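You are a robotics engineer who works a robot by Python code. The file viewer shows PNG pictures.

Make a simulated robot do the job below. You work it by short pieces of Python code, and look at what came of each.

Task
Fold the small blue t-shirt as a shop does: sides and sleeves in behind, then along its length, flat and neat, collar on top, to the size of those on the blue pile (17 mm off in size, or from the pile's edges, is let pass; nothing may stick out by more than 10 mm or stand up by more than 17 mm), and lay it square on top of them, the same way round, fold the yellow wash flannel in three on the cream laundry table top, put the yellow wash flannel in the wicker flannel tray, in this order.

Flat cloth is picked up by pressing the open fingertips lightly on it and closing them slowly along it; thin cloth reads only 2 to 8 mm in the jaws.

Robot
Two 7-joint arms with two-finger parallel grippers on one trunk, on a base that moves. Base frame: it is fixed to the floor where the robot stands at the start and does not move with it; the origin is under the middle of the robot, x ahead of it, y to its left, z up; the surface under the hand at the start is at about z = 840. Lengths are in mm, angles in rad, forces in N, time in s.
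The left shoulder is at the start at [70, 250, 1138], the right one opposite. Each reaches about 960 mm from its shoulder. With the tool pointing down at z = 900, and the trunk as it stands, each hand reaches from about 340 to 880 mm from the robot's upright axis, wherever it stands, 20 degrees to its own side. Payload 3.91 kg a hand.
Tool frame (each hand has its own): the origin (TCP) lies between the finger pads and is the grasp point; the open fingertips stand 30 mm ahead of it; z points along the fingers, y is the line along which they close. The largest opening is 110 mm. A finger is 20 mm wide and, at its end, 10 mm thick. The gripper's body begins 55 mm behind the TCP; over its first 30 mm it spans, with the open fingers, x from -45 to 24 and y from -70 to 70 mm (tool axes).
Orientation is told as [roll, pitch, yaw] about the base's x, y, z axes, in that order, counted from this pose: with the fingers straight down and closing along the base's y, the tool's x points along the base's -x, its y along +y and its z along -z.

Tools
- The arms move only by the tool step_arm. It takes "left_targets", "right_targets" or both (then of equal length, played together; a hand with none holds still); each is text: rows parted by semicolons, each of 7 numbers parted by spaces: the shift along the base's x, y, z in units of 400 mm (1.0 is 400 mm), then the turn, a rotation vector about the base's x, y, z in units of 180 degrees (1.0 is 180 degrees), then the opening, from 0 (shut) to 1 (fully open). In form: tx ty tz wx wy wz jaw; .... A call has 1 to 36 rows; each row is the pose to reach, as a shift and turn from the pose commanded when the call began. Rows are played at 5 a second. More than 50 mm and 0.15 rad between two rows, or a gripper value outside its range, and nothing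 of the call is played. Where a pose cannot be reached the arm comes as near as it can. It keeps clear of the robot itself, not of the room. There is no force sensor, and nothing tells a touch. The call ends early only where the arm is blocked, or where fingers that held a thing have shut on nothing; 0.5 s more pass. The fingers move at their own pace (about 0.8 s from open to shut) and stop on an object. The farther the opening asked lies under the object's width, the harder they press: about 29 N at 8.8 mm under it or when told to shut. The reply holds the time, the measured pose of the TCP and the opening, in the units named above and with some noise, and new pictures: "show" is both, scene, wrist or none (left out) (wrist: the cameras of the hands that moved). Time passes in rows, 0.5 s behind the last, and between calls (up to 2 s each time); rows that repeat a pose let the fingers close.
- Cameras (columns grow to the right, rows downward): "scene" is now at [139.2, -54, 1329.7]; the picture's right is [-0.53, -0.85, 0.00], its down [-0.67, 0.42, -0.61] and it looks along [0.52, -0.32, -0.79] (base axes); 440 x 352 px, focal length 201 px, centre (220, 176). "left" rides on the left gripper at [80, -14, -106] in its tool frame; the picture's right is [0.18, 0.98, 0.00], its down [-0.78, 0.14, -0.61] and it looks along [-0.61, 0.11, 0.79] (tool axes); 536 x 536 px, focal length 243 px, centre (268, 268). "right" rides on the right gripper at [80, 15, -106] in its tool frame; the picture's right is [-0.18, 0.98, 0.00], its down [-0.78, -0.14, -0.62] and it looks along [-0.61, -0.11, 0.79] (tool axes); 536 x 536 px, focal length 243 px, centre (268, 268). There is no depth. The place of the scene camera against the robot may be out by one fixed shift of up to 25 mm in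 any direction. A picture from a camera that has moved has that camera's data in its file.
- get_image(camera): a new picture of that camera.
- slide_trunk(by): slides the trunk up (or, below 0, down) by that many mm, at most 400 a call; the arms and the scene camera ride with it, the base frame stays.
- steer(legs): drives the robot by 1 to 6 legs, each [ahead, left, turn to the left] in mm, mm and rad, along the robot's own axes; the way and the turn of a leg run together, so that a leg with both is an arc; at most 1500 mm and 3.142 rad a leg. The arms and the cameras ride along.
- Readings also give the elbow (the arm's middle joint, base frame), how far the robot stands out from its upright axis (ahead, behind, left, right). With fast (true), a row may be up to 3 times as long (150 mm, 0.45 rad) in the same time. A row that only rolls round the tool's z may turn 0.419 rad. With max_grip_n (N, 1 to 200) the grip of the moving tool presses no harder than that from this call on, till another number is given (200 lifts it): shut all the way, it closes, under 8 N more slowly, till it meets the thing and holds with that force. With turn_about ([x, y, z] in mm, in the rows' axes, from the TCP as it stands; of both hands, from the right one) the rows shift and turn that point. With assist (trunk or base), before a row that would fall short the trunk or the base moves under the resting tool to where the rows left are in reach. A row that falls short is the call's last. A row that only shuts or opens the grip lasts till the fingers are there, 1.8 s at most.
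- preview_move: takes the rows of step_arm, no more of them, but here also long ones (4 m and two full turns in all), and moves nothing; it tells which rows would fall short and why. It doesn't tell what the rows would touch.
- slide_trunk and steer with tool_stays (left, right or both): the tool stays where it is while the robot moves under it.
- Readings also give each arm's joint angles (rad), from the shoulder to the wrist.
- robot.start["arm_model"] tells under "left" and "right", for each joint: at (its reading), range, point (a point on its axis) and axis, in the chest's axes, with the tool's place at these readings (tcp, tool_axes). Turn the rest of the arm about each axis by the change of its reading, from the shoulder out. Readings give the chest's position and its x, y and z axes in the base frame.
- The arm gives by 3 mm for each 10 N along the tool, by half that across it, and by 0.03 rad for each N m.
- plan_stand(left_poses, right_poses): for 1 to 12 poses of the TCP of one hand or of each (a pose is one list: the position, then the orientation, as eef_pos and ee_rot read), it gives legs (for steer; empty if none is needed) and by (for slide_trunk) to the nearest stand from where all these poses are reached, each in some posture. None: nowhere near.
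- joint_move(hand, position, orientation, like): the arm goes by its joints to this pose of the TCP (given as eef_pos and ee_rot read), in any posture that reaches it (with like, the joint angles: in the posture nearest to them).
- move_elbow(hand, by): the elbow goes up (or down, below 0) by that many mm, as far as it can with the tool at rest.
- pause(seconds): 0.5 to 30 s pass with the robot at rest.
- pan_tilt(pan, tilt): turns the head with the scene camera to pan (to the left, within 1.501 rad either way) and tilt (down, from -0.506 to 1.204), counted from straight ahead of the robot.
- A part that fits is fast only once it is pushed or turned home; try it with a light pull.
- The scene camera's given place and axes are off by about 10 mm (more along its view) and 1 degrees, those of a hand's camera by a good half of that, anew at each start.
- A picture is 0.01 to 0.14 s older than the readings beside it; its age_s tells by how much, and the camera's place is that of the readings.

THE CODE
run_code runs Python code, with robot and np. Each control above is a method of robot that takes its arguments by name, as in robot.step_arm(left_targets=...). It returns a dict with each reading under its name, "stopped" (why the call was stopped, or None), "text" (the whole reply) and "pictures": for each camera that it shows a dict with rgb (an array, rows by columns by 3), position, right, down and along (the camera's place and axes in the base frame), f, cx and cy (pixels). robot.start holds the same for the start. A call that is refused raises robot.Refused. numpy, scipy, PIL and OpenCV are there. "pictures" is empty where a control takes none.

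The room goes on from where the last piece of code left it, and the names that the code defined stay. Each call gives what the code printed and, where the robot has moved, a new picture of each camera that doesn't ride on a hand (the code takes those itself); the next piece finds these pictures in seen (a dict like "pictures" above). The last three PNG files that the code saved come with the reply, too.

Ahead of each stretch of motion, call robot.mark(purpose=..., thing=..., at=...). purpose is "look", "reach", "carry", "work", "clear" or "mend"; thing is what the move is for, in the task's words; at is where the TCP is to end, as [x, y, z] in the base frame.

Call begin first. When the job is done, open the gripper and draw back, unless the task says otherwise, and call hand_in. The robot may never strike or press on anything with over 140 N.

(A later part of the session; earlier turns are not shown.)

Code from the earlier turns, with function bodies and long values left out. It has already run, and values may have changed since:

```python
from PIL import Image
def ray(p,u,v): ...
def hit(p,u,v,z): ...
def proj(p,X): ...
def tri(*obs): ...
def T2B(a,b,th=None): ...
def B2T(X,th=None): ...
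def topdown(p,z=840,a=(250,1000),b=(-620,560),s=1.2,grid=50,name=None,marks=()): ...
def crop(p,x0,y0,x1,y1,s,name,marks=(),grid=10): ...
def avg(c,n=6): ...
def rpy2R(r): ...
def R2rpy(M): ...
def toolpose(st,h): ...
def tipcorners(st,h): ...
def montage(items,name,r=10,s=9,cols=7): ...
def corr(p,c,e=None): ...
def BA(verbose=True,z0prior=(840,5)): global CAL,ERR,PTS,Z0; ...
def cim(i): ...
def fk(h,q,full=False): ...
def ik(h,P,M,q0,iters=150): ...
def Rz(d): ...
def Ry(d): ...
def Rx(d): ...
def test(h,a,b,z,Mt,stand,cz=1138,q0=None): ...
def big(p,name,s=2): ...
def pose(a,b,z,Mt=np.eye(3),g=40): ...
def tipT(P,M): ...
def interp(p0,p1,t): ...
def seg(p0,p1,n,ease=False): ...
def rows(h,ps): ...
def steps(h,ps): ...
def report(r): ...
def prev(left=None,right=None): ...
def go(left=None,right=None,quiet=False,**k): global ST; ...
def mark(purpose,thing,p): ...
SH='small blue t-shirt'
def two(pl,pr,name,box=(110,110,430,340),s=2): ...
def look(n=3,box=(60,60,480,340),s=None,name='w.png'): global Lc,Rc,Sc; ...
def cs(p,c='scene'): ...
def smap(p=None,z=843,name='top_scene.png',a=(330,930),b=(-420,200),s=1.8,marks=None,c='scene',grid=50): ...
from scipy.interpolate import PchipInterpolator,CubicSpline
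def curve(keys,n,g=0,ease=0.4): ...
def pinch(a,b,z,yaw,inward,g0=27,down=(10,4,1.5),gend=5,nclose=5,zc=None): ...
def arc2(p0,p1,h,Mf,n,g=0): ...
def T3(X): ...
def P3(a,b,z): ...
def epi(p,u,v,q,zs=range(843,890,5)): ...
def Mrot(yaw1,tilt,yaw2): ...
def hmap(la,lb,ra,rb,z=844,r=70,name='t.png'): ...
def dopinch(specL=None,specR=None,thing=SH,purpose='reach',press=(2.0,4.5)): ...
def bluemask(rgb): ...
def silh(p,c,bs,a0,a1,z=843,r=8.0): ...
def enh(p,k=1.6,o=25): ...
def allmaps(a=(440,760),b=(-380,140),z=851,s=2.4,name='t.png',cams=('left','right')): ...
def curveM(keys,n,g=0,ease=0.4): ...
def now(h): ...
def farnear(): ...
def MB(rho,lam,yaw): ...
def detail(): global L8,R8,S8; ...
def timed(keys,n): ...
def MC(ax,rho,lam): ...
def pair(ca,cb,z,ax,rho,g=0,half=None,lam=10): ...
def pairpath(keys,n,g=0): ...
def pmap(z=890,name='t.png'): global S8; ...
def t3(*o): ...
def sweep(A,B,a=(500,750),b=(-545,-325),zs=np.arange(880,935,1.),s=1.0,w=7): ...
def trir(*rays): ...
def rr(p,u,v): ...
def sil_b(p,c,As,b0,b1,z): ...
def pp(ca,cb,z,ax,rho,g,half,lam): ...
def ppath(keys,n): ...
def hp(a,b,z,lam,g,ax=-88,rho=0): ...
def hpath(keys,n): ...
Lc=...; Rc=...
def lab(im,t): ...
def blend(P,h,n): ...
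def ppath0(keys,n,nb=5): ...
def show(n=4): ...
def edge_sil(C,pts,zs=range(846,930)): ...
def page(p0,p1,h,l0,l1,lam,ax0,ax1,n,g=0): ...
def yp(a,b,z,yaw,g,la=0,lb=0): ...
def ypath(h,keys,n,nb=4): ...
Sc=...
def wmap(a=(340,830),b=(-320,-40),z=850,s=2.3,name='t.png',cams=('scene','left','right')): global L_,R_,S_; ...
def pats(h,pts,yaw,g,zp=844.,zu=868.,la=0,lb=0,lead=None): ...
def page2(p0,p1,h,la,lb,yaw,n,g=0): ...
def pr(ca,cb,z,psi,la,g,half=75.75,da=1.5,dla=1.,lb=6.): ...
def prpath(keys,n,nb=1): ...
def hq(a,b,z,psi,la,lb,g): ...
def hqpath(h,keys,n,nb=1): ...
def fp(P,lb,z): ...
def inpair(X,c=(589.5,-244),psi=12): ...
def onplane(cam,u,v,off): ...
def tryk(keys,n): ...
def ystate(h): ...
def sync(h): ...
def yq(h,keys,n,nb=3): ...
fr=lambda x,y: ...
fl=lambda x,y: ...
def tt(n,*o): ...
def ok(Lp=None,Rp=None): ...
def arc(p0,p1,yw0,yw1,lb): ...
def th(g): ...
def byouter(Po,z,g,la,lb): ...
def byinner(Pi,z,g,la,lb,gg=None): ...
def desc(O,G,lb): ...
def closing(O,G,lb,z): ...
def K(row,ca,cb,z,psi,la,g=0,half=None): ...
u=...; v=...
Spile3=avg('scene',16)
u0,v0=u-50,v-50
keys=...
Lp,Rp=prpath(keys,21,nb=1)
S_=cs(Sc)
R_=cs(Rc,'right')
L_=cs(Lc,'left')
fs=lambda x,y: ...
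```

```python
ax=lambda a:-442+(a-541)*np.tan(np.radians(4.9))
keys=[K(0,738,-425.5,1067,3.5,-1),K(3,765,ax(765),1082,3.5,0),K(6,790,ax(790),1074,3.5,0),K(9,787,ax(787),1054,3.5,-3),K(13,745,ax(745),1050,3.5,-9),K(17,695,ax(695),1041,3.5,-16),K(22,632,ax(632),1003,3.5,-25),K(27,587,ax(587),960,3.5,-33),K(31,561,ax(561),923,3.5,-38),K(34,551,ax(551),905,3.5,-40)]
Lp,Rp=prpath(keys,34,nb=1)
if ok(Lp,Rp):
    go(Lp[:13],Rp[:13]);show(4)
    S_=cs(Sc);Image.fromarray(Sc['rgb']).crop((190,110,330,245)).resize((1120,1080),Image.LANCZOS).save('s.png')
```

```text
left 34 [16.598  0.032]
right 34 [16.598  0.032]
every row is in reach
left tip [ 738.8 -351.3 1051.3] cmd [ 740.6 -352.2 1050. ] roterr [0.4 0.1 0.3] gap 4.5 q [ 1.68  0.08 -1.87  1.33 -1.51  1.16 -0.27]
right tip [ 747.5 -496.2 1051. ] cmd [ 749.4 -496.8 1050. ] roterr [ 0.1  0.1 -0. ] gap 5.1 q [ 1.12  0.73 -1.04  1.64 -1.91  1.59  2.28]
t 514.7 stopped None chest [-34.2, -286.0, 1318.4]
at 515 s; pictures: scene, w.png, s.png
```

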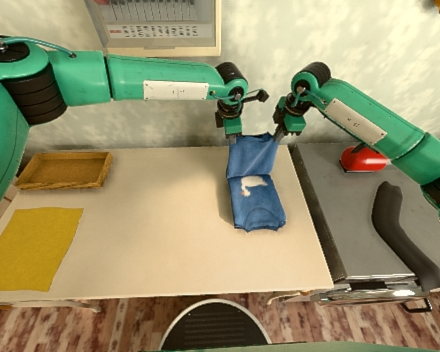

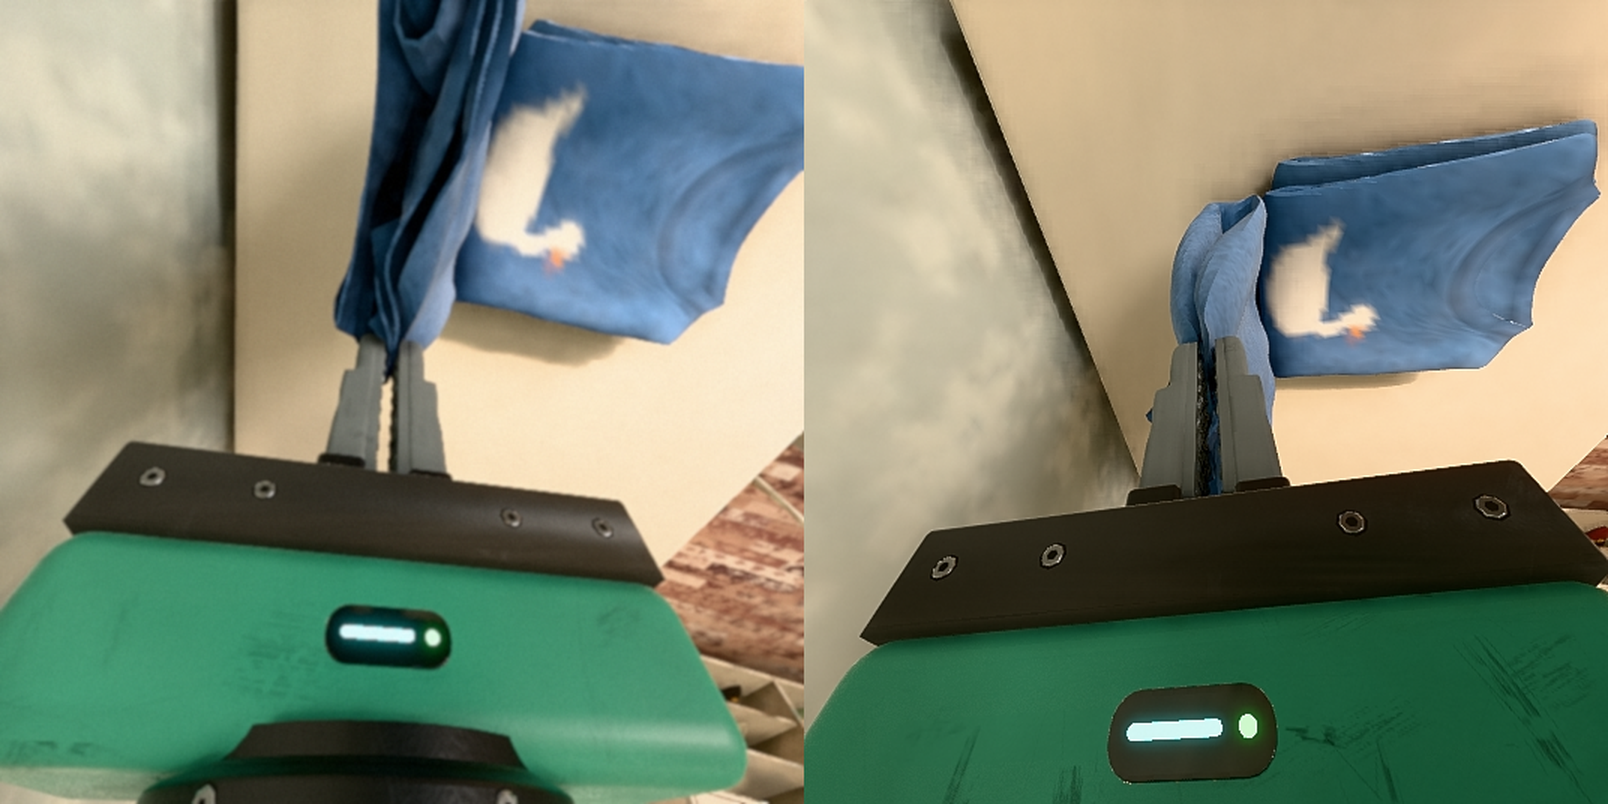

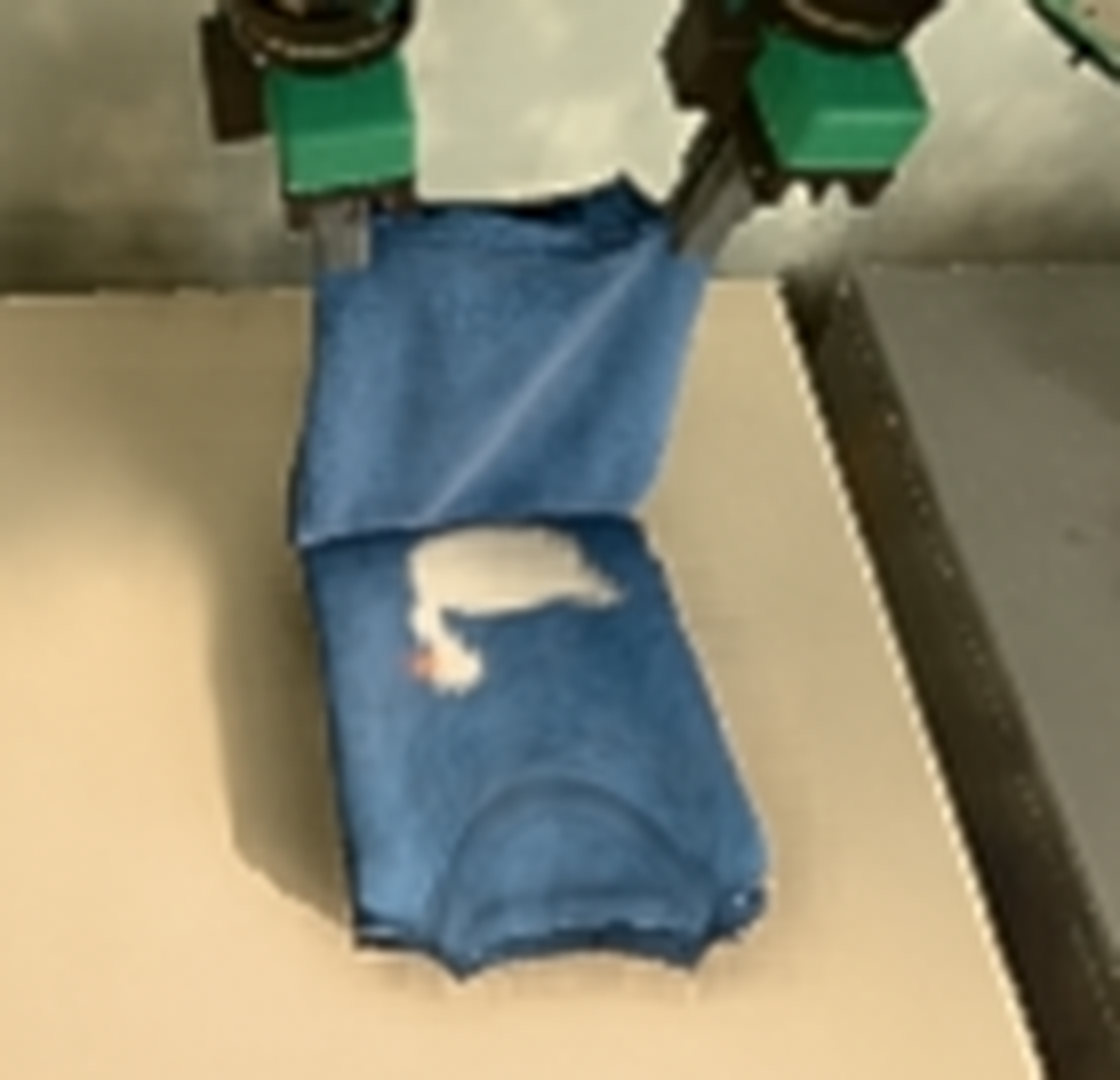

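```python
keys=[K(0,745,ax(745),1050,3.5,-9),K(2,741,ax(741),1041,3.5,-12),K(6,695,ax(695),1034,3.5,-18),K(11,632,ax(632),1000,3.5,-26),K(16,587,ax(587),959,3.5,-33),K(20,561,ax(561),923,3.5,-38),K(23,551,ax(551),905,3.5,-40)]
Lp,Rp=prpath(keys,23,nb=1)
if ok(Lp,Rp):
    go(Lp,Rp);show(6)
    wmap(a=(470,790),b=(-570,-310),z=890,s=2.1)
```

```text
left 23 [16.171  0.029]
right 23 [16.171  0.029]
every row is in reach
left tip [ 544.7 -367.6  906. ] cmd [ 546.6 -368.8  905. ] roterr [0.1 0.4 0.4] gap 4.5 q [ 1.54 -0.14 -2.24  1.9  -2.5   1.35  0.87]
right tip [ 553.3 -513.4  906.6] cmd [ 555.4 -513.5  905. ] roterr [0.2 0.1 0.1] gap 5.1 q [-0.19  0.66 -0.3   2.3  -2.86  1.17  2.13]
t 520.1 stopped None chest [-36.5, -285.2, 1317.3]
at 520 s; pictures: scene, w.png, t.png
```

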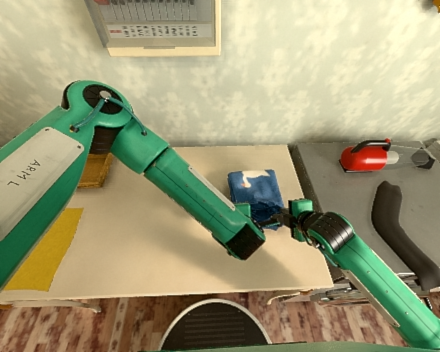

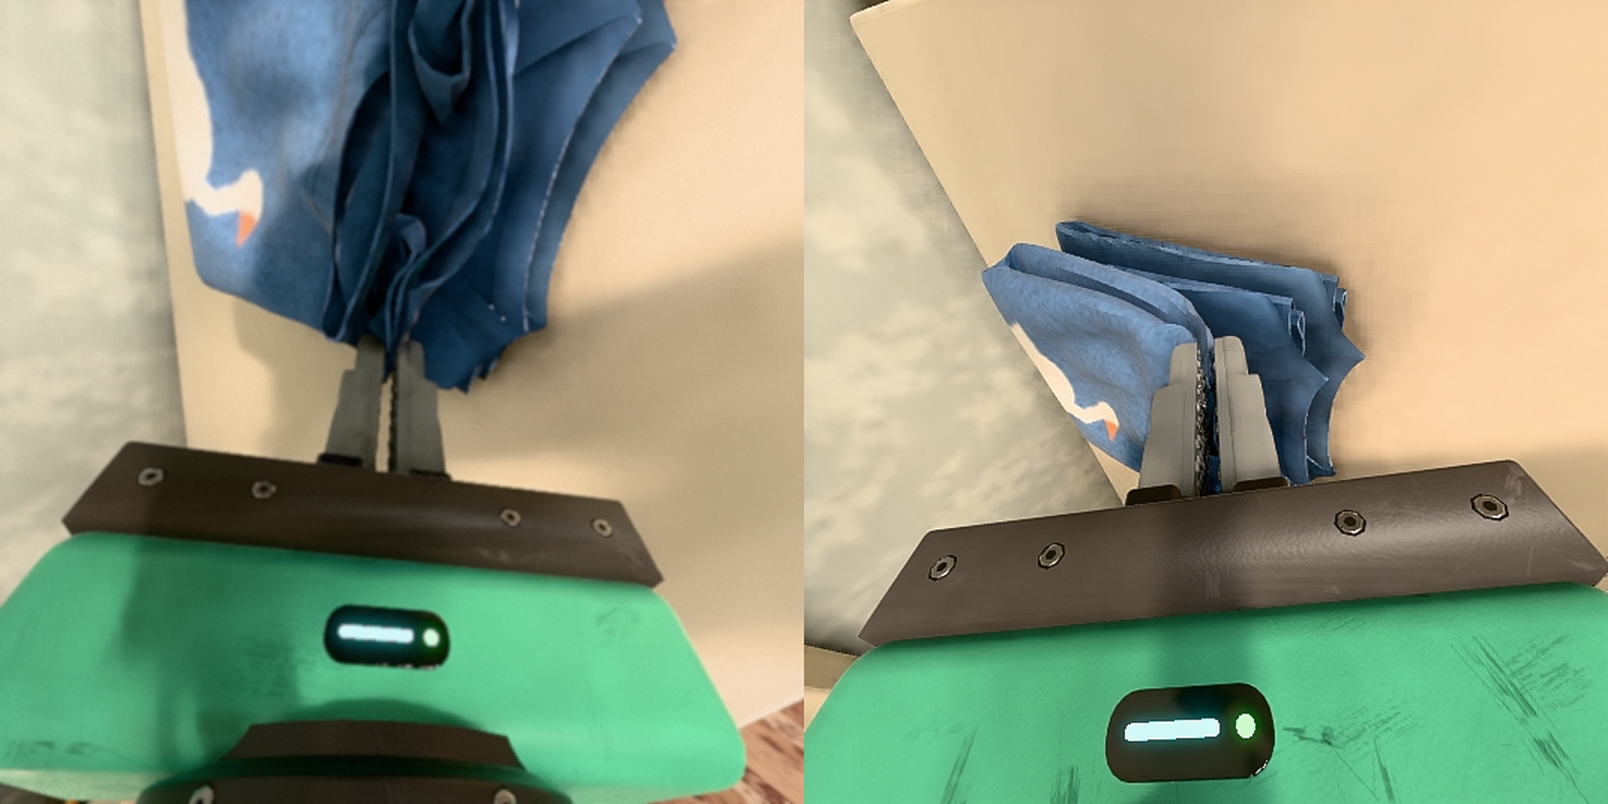

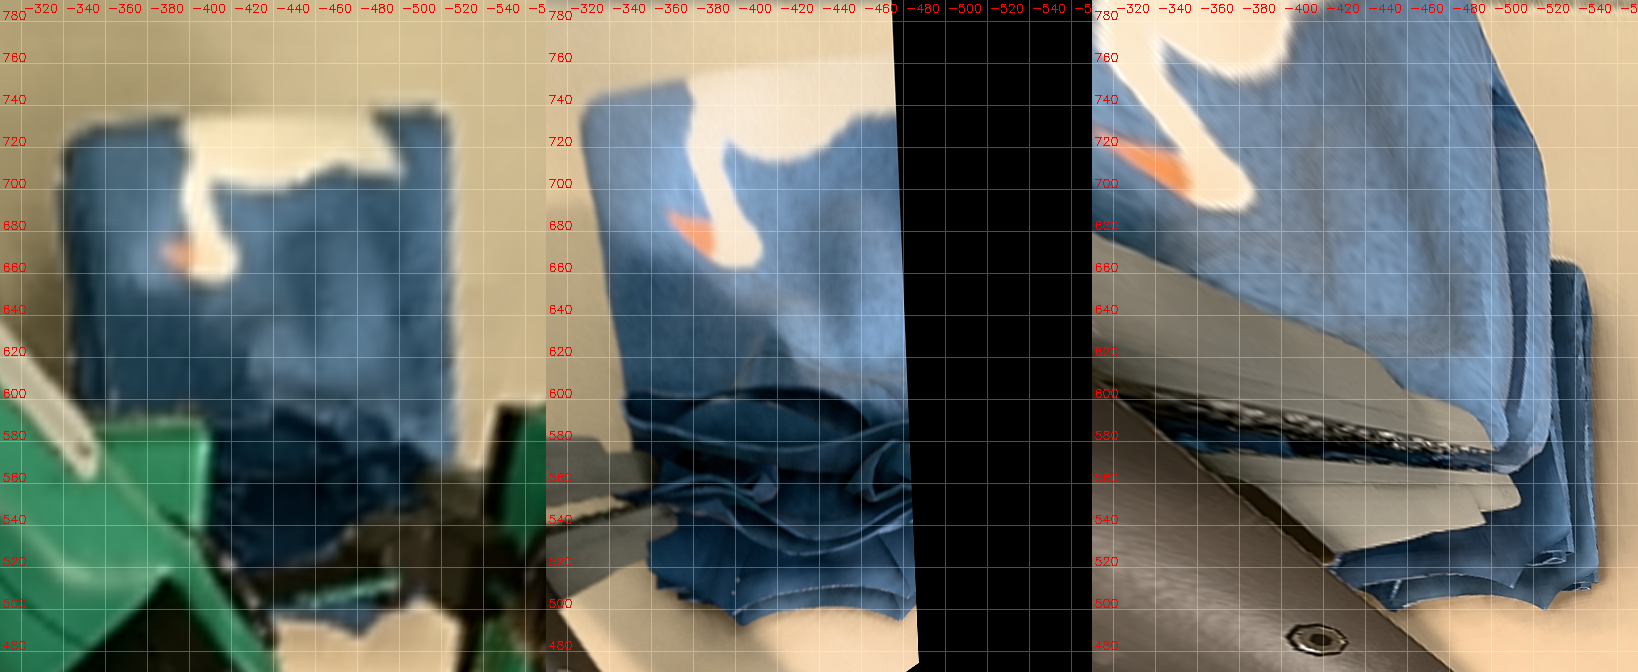

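```python
look(8);S_=cs(Sc);R_=cs(Rc,'right');L_=cs(Lc,'left')
Image.fromarray(Rc['rgb']).crop((105,130,385,340)).resize((1400,1050),Image.LANCZOS).point(lambda p:int(255*(p/255)**0.75)).save('z.png')
Image.fromarray(np.hstack([np.array(Image.fromarray(c['rgb']).crop((215,160,295,240)).resize((800,800),Image.LANCZOS)) for c in (Sc,Spile3)])).save('s.png')
print(T3(R_['position']),T3(L_['position']),T3(S_['position']),T3(cs(Spile3)['position']))
```

```text
[ 476.8 -609.   989.3] [ 463.  -440.7 1025.2] [ 245.1 -291.3 1509.9] [ 248.1 -287.9 1509.3]
at 520 s; pictures: w.png, z.png, s.png
```

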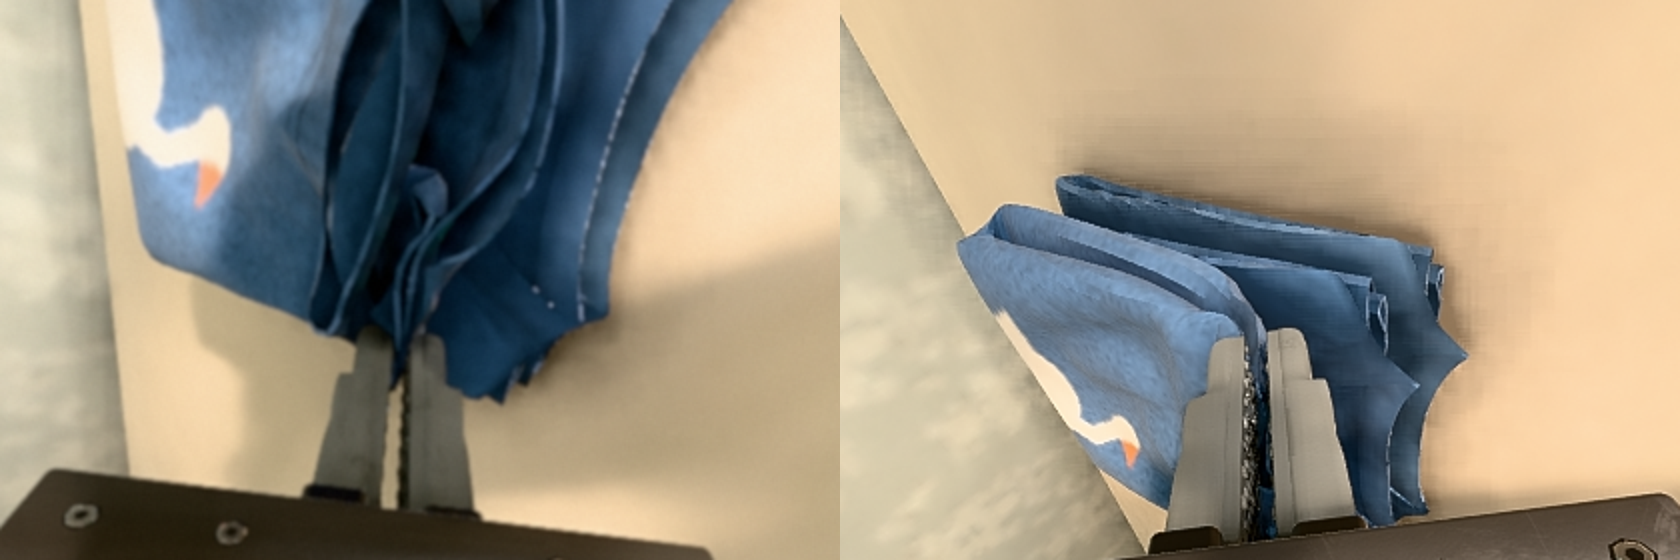

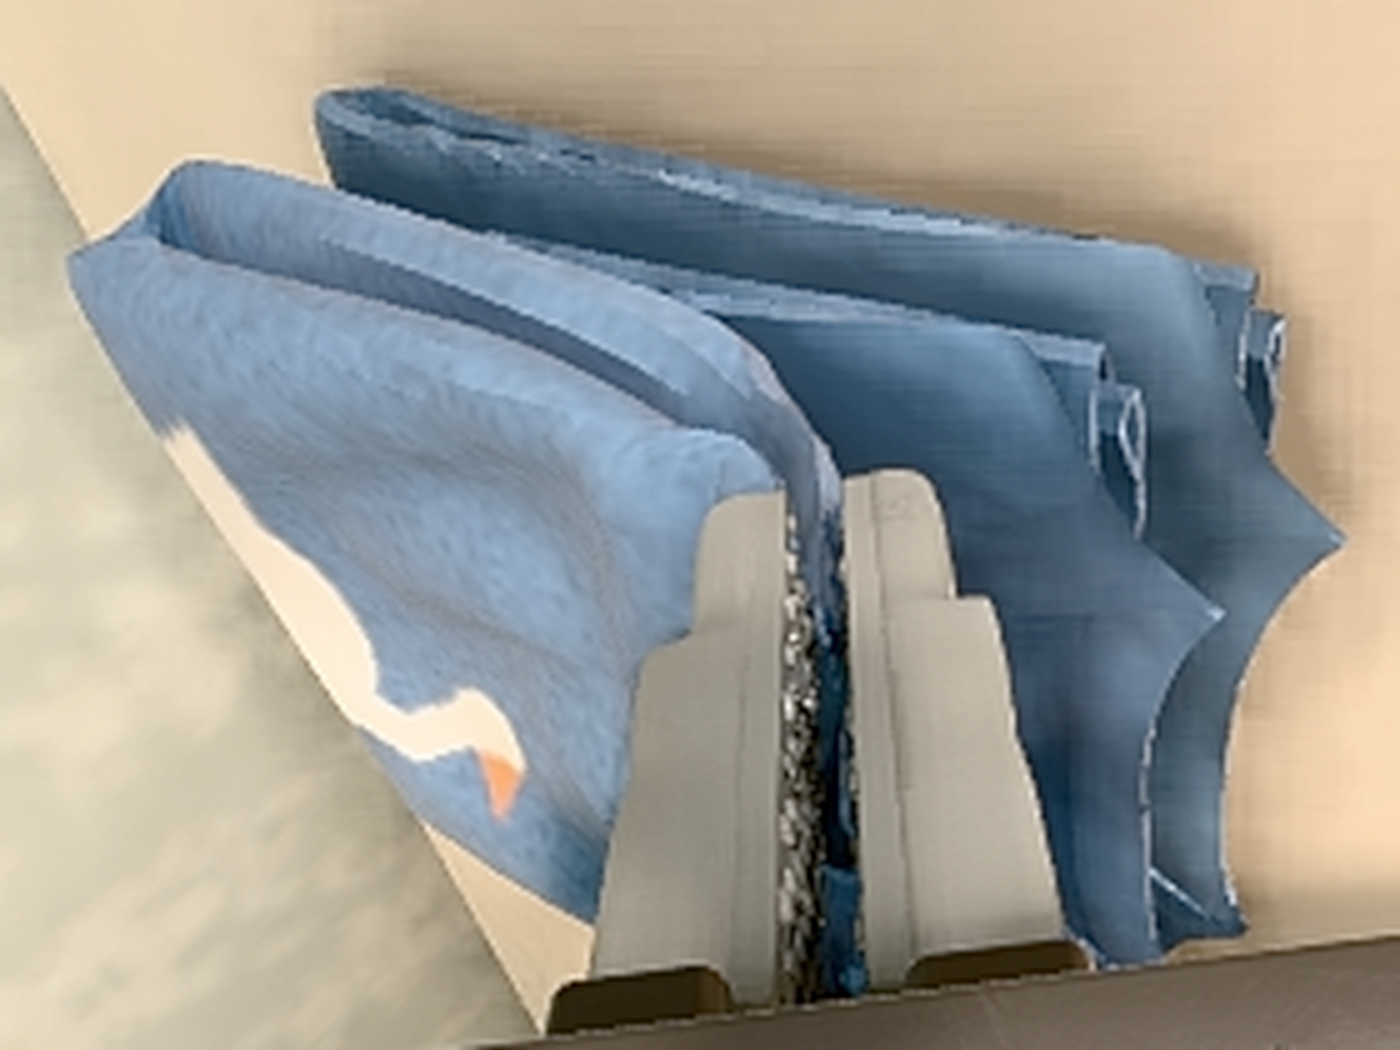

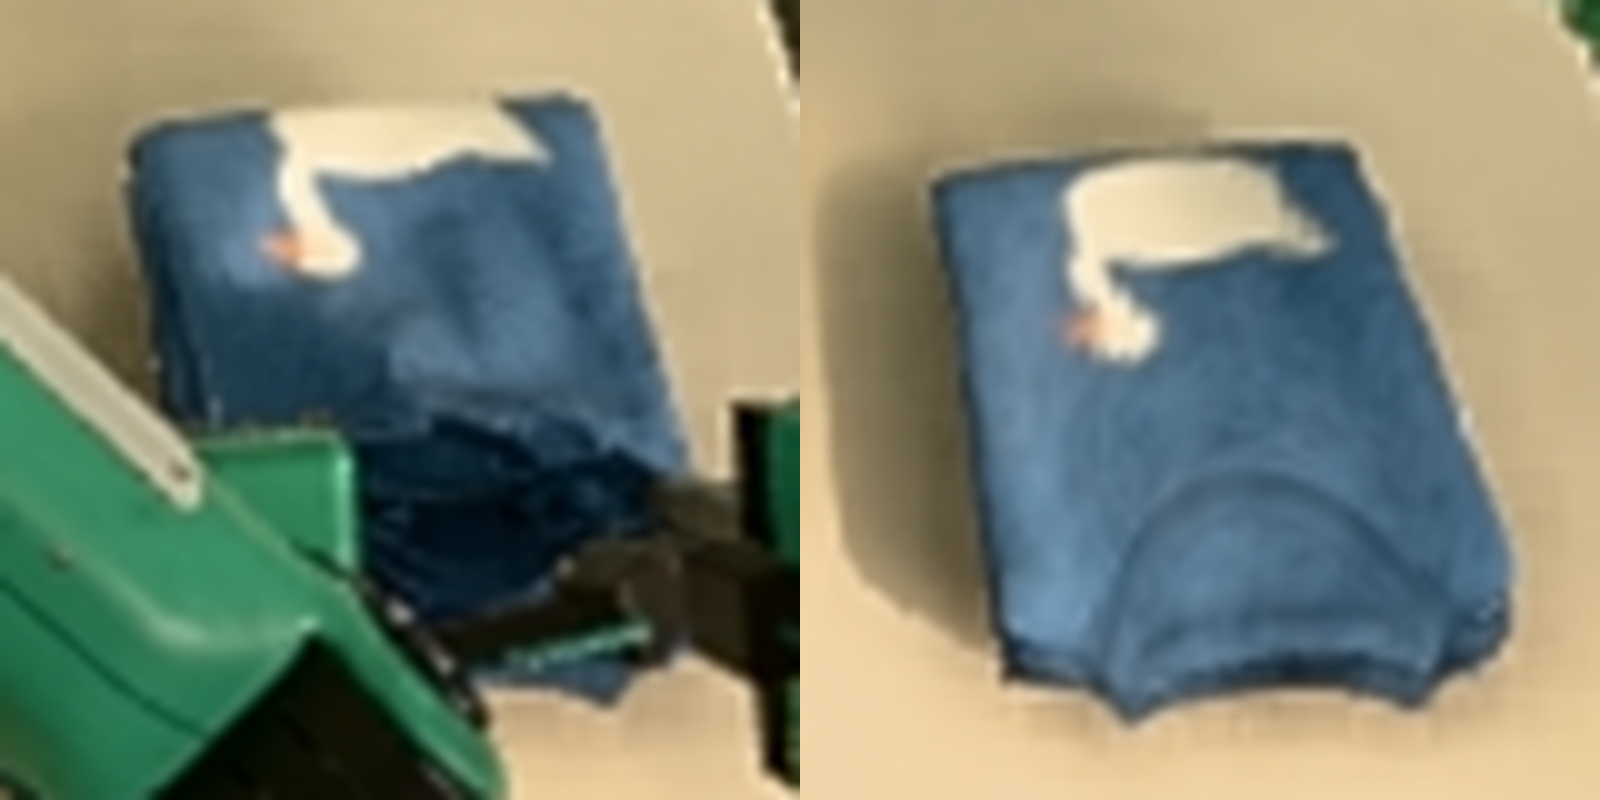

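```python
fr=lambda x,y:(105+x/5,130+y/5);fs=lambda x,y:(215+x/10,160+y/10)
print('top far-right',t3((R_,*fr(70,258)),(S_,*fs(588,98))))
print('beak',t3((R_,*fr(500,822)),(L_,240/1.5,246/1.5)),t3((S_,*fs(262,243)),(L_,240/1.5,246/1.5)))
print('far-left',t3((L_,200/1.5,278/1.5),(S_,*fs(135,138))))
def onb(cam,u,v,b):
    A=T3(hit(cam,u,v,800));B=T3(hit(cam,u,v,950));t=(b-A[1])/(B[1]-A[1]);return (A+t*(B-A)).round(0)
for n,p in dict(lowcorner=(178,168),pilelow=(316,103),pilelow2=(385,88),topcorner=(70,258)).items(): print(n,[onb(R_,*fr(*p),b) for b in (-503,-510,-517)])
for n,p in dict(pile_sh=(1020,338),pile_hem=(1103,345),pile_neck=(1222,614),low_neck=(1347,540),low_hem=(1256,272),side1=(720,312),side2=(500,232)).items(): print(n,[T3(hit(R_,*fr(*p),z)).round(0) for z in (845,855,865,875)])
```

```text
top far-right (array([ 718.2, -515.3,  915.7]), [1.9, 1.9])
beak (array([ 666. , -376.7,  908.1]), [5.7, 5.7]) (array([ 653.9, -381.4,  911.5]), [3.3, 3.3])
far-left (array([ 710.4, -340.4,  904.4]), [1.3, 1.3])
lowcorner [array([ 773., -503.,  869.]), array([ 753., -510.,  877.]), array([ 734., -517.,  885.])]
pilelow [array([ 772., -503.,  831.]), array([ 752., -510.,  842.]), array([ 733., -517.,  852.])]
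pilelow2 [array([ 761., -503.,  818.]), array([ 743., -510.,  829.]), array([ 724., -517.,  840.])]
topcorner [array([ 755., -503.,  906.]), array([ 736., -510.,  912.]), array([ 718., -517.,  917.])]
pile_sh [array([ 564., -505.,  845.]), array([ 558., -512.,  855.]), array([ 552., -519.,  865.]), array([ 546., -527.,  875.])]
pile_hem [array([ 550., -508.,  845.]), array([ 545., -515.,  855.]), array([ 540., -522.,  865.]), array([ 535., -529.,  875.])]
pile_neck [array([ 526., -465.,  845.]), array([ 522., -475.,  855.]), array([ 519., -485.,  865.]), array([ 516., -495.,  875.])]
low_neck [array([ 510., -488.,  845.]), array([ 508., -496.,  855.]), array([ 505., -505.,  865.]), array([ 503., -513.,  875.])]
low_hem [array([ 529., -525.,  845.]), array([ 526., -530.,  855.]), array([ 522., -536.,  865.]), array([ 518., -542.,  875.])]
side1 [array([ 630., -492.,  845.]), array([ 619., -500.,  855.]), array([ 608., -508.,  865.]), array([ 598., -516.,  875.])]
side2 [array([ 692., -494.,  845.]), array([ 677., -502.,  855.]), array([ 662., -510.,  865.]), array([ 647., -518.,  875.])]
at 520 s; pictures: none, as the robot has not moved
```

```python
keys=[K(0,551,ax(551),905,3.5,-40),K(3,543,ax(543),897,3.5,-41),K(5,541,ax(541),897,3.5,-41,13),K(7,531,ax(531),898,3.5,-41,21),K(11,500,ax(500),902,3.5,-40,21),K(15,470,ax(470),935,3.5,-30,21,80)]
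Lp,Rp=prpath(keys,15,nb=1)
if ok(Lp,Rp):
    go(Lp[:3],Rp[:3],quiet=True);mark('clear',SH,Lp[-1]);go(Lp[3:],Rp[3:]);show(6)
```

```text
left 15 [14.02   0.061]
right 15 [14.091  0.061]
right hand would fall short: row 2, 3, 7, 8, 9, 10, 11 (row 2: joint 5 at its end (1 is at the shoulder); short by 4.0 mm and 0.0 rad; another posture of the arm reaches the last pose; with assist the robot looks for a place from which the rows are in reach)
at 520 s; pictures: scene
```

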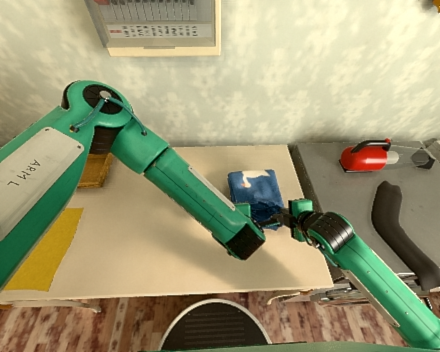

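```python
keys=[K(0,551,ax(551),905,3.5,-40),K(3,543,ax(543),897,3.5,-37),K(5,541,ax(541),897,3.5,-36,13),K(7,531,ax(531),897,3.5,-33,21),K(11,498,ax(498),901,3.5,-25,21),K(15,465,ax(465),935,3.5,-14,21,80)]
Lp,Rp=prpath(keys,15,nb=1)
if ok(Lp,Rp):
    go(Lp[:3],Rp[:3],quiet=True);mark('clear',SH,Lp[-1]);go(Lp[3:],Rp[3:]);show(6)
```

```text
left 15 [14.257  0.053]
right 15 [14.335  0.053]
every row is in reach
left tip [ 458.7 -367.6  936.4] cmd [ 460.1 -368.7  935. ] roterr [0.1 0.4 0.3] gap 21.6 q [ 1.56 -0.02 -2.05  2.02 -2.09  1.19  0.69]
right tip [ 468.5 -527.3  936.1] cmd [ 469.9 -528.4  935. ] roterr [ 0.1 -0.2  0.1] gap 21.4 q [-0.09  0.74 -0.25  2.42 -2.46  1.7   2.22]
t 525.1 stopped None chest [-36.9, -285.0, 1318.0]
at 525 s; pictures: scene, w.png
```

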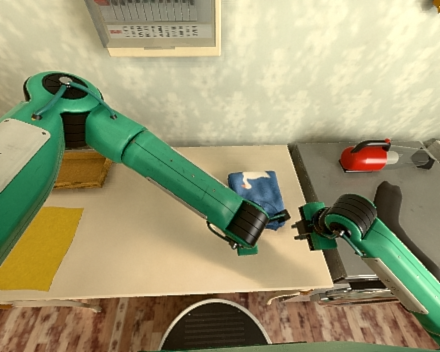

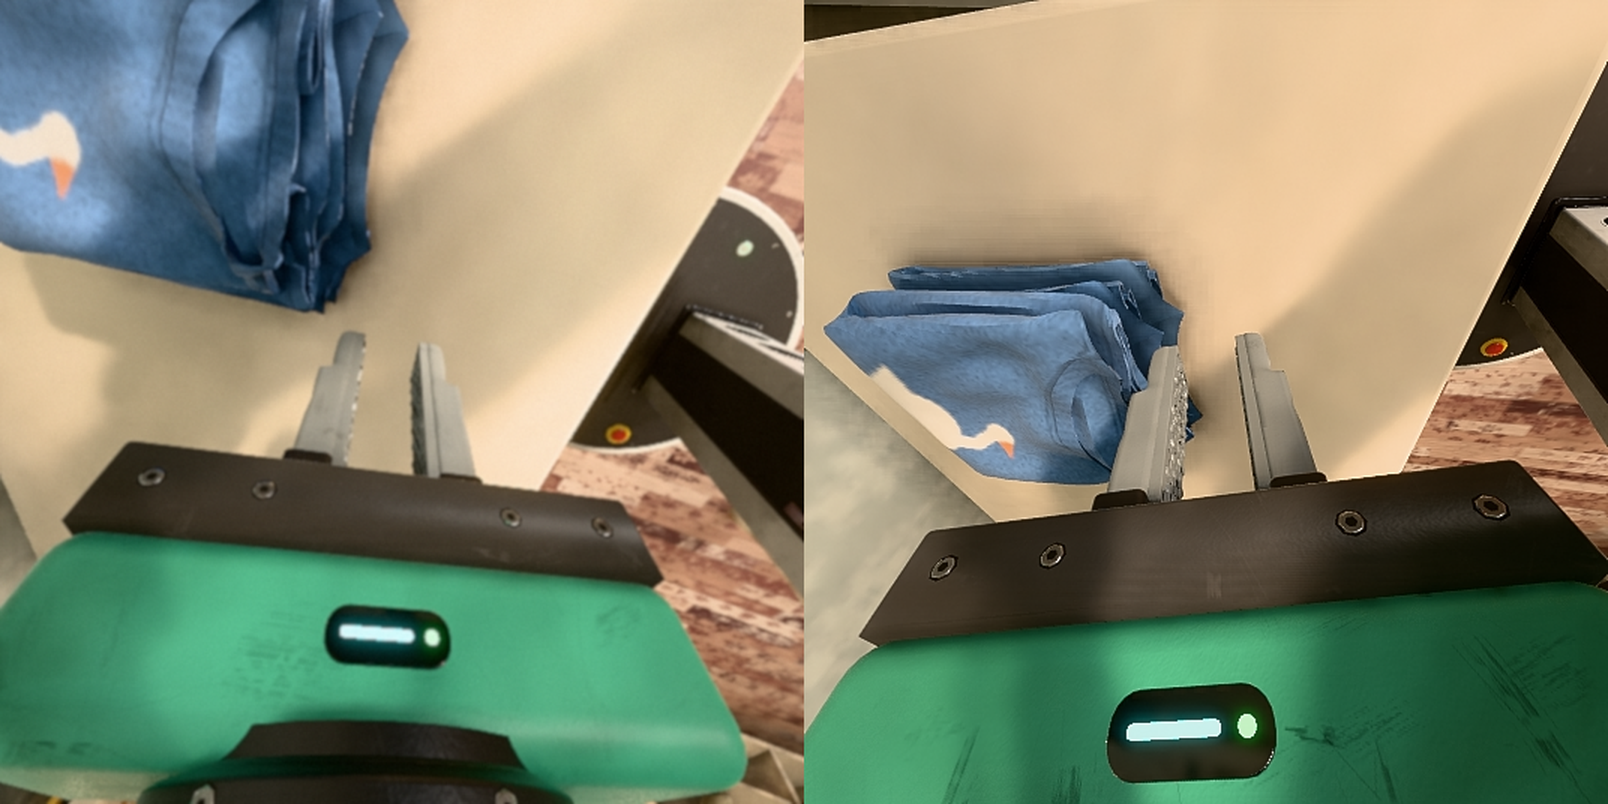

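```python
look(8);S_=cs(Sc);R_=cs(Rc,'right');L_=cs(Lc,'left')
Image.fromarray(Lc['rgb']).crop((0,0,290,225)).resize((1450,1125),Image.LANCZOS).point(lambda p:int(255*(p/255)**0.7)).save('l.png')
Image.fromarray(Rc['rgb']).crop((0,160,280,335)).resize((1680,1050),Image.LANCZOS).point(lambda p:int(255*(p/255)**0.7)).save('z.png')
Image.fromarray(np.hstack([topdown(c,z=895,a=(470,760),b=(-560,-320),s=2.3,grid=20) for c in (S_,L_,R_)])).point(lambda p:int(255*(p/255)**0.75)).save('t.png')
print(T3(R_['position']),T3(L_['position']))
```

```text
[ 436.7 -620.6 1045.8] [ 438.1 -436.6 1080. ]
at 525 s; pictures: l.png, z.png, t.png
```

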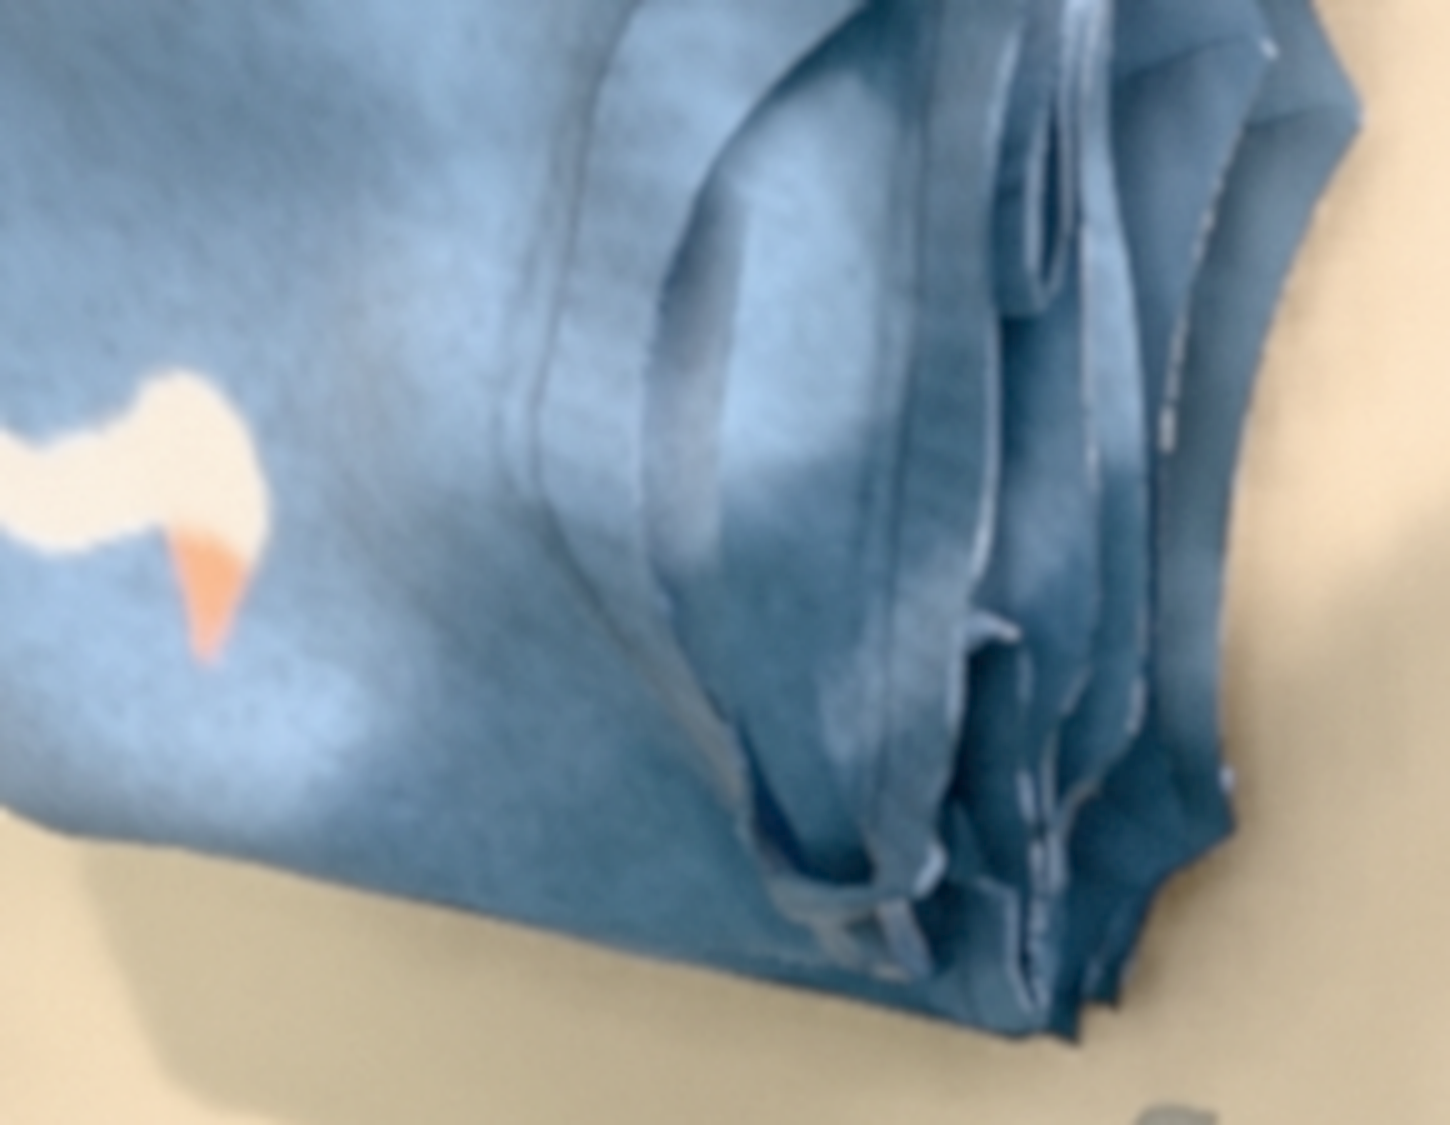

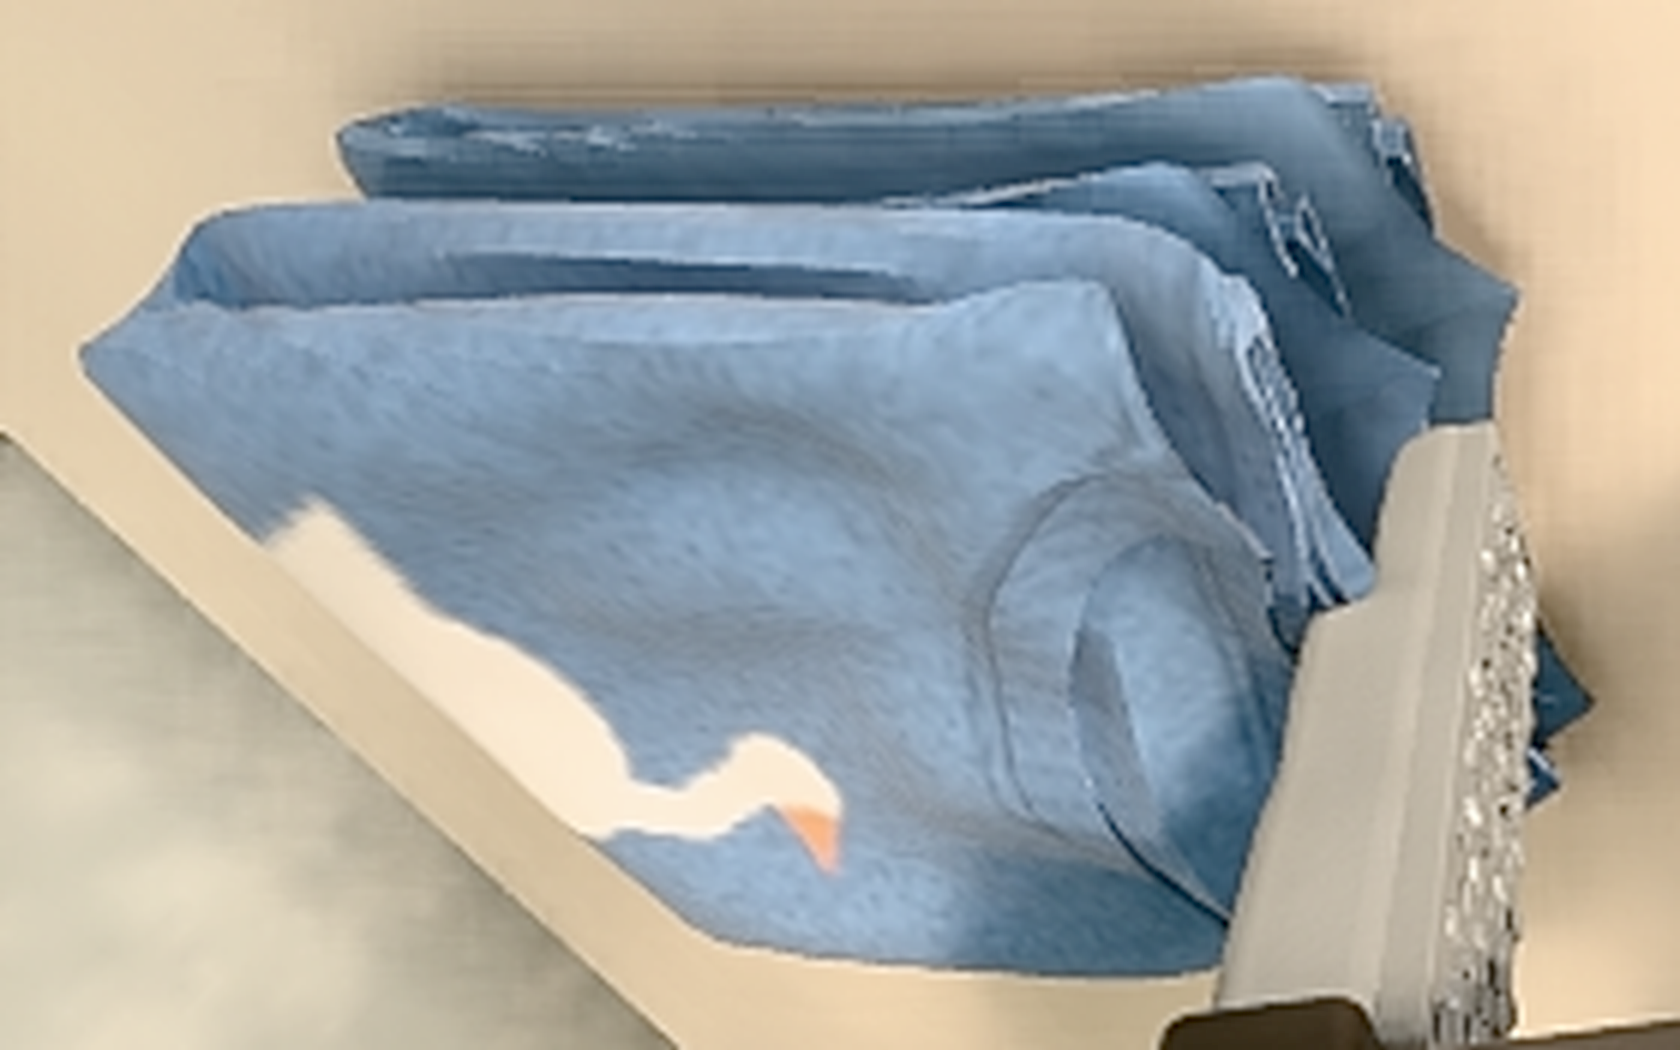

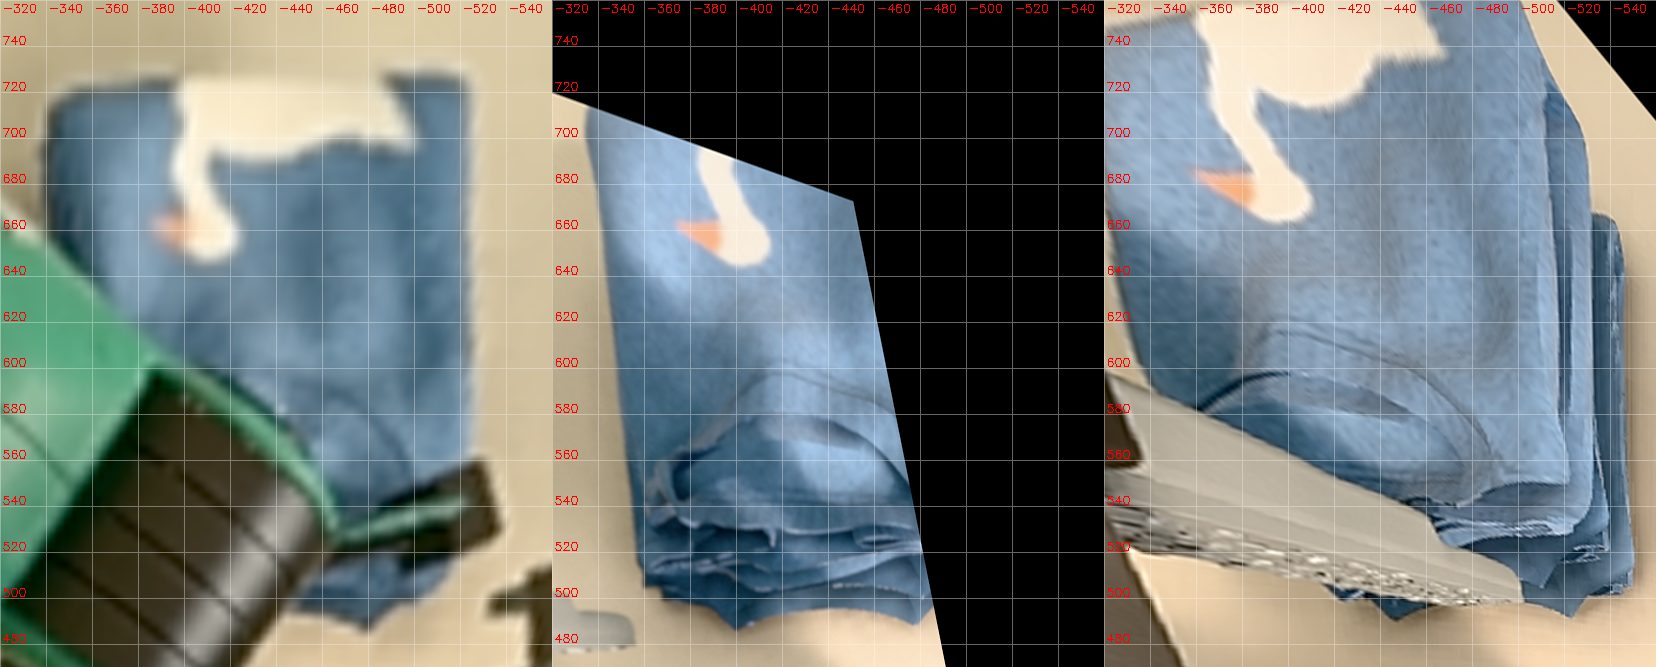

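```python
PA=4.8
def onp(s,w):
    "point on the pile: s along its axis (a at the axis), w to the left; with the command offset"
    c,sn=np.cos(np.radians(PA)),np.sin(np.radians(PA));return np.array([s+1.5-sn*w,ax(s)+c*w])
def pq(s,w,z,g=14,la=0,lb=0): return hq(*onp(s,w),z,PA,la,lb,g)
def pqpath(h,keys,n,nb=3):
    K_=np.array(keys,float);f=PchipInterpolator(K_[:,0],K_[:,1:],axis=0)
    return blend([pq(*v) for v in f(np.arange(0,n+1))],h,nb)
def patseq(pts,zp,zu,g=14):
    out=[]
    for i,(s,w,lb) in enumerate(pts):
        if i:
            s0,w0,l0=pts[i-1]
            out+=[pq(s0,w0,zp+0.55*(zu-zp),g,0,l0),pq(s0+.3*(s-s0),w0+.3*(w-w0),zu,g,0,l0+.33*(lb-l0)),pq(s0+.85*(s-s0),w0+.85*(w-w0),zu,g,0,l0+.75*(lb-l0))]
        out+=[pq(s,w,zp+14,g,0,lb),pq(s,w,zp+2,g,0,lb),pq(s,w,zp,g,0,lb)]
    return out
Lp=pqpath('left',[(0,464,80,935,21,-14,7),(3,500,78,962,18,-10,10),(9,670,72,955,14,-2,17),(12,706,72,926,14,0,19)],12)+patseq([(706,72,19),(706,43,19),(706,14,19)],888,924)
Rp=pqpath('right',[(0,464,-80,935,21,-14,-7),(3,500,-70,962,18,-10,-10),(9,670,-22,955,14,-2,-17),(12,706,-15,926,14,0,-19)],12)+patseq([(706,-15,-19),(706,-44,-19),(706,-73,-19)],888,924)
if ok(Lp,Rp):
    mark('work',SH,Rp[14]);go(Lp,Rp);show(6)
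```

```text
left 27 [34.667  0.034]
right 27 [35.886  0.034]
every row is in reach
left tip [ 706.7 -412.4  893.8] cmd [ 706.3 -413.9  888. ] roterr [-0.   0.1  0.2] gap 4.0 q [ 1.36  0.01 -1.86  1.14 -1.51  0.91 -0.38]
right tip [ 712.6 -500.8  893.5] cmd [ 713.6 -500.6  888. ] roterr [ 0.2 -0.2 -0.1] gap 4.6 q [ 0.62  0.54 -0.55  1.46 -2.09  1.64  1.95]
t 531.5 stopped None chest [-36.2, -284.3, 1318.4]
at 532 s; pictures: scene, w.png
```

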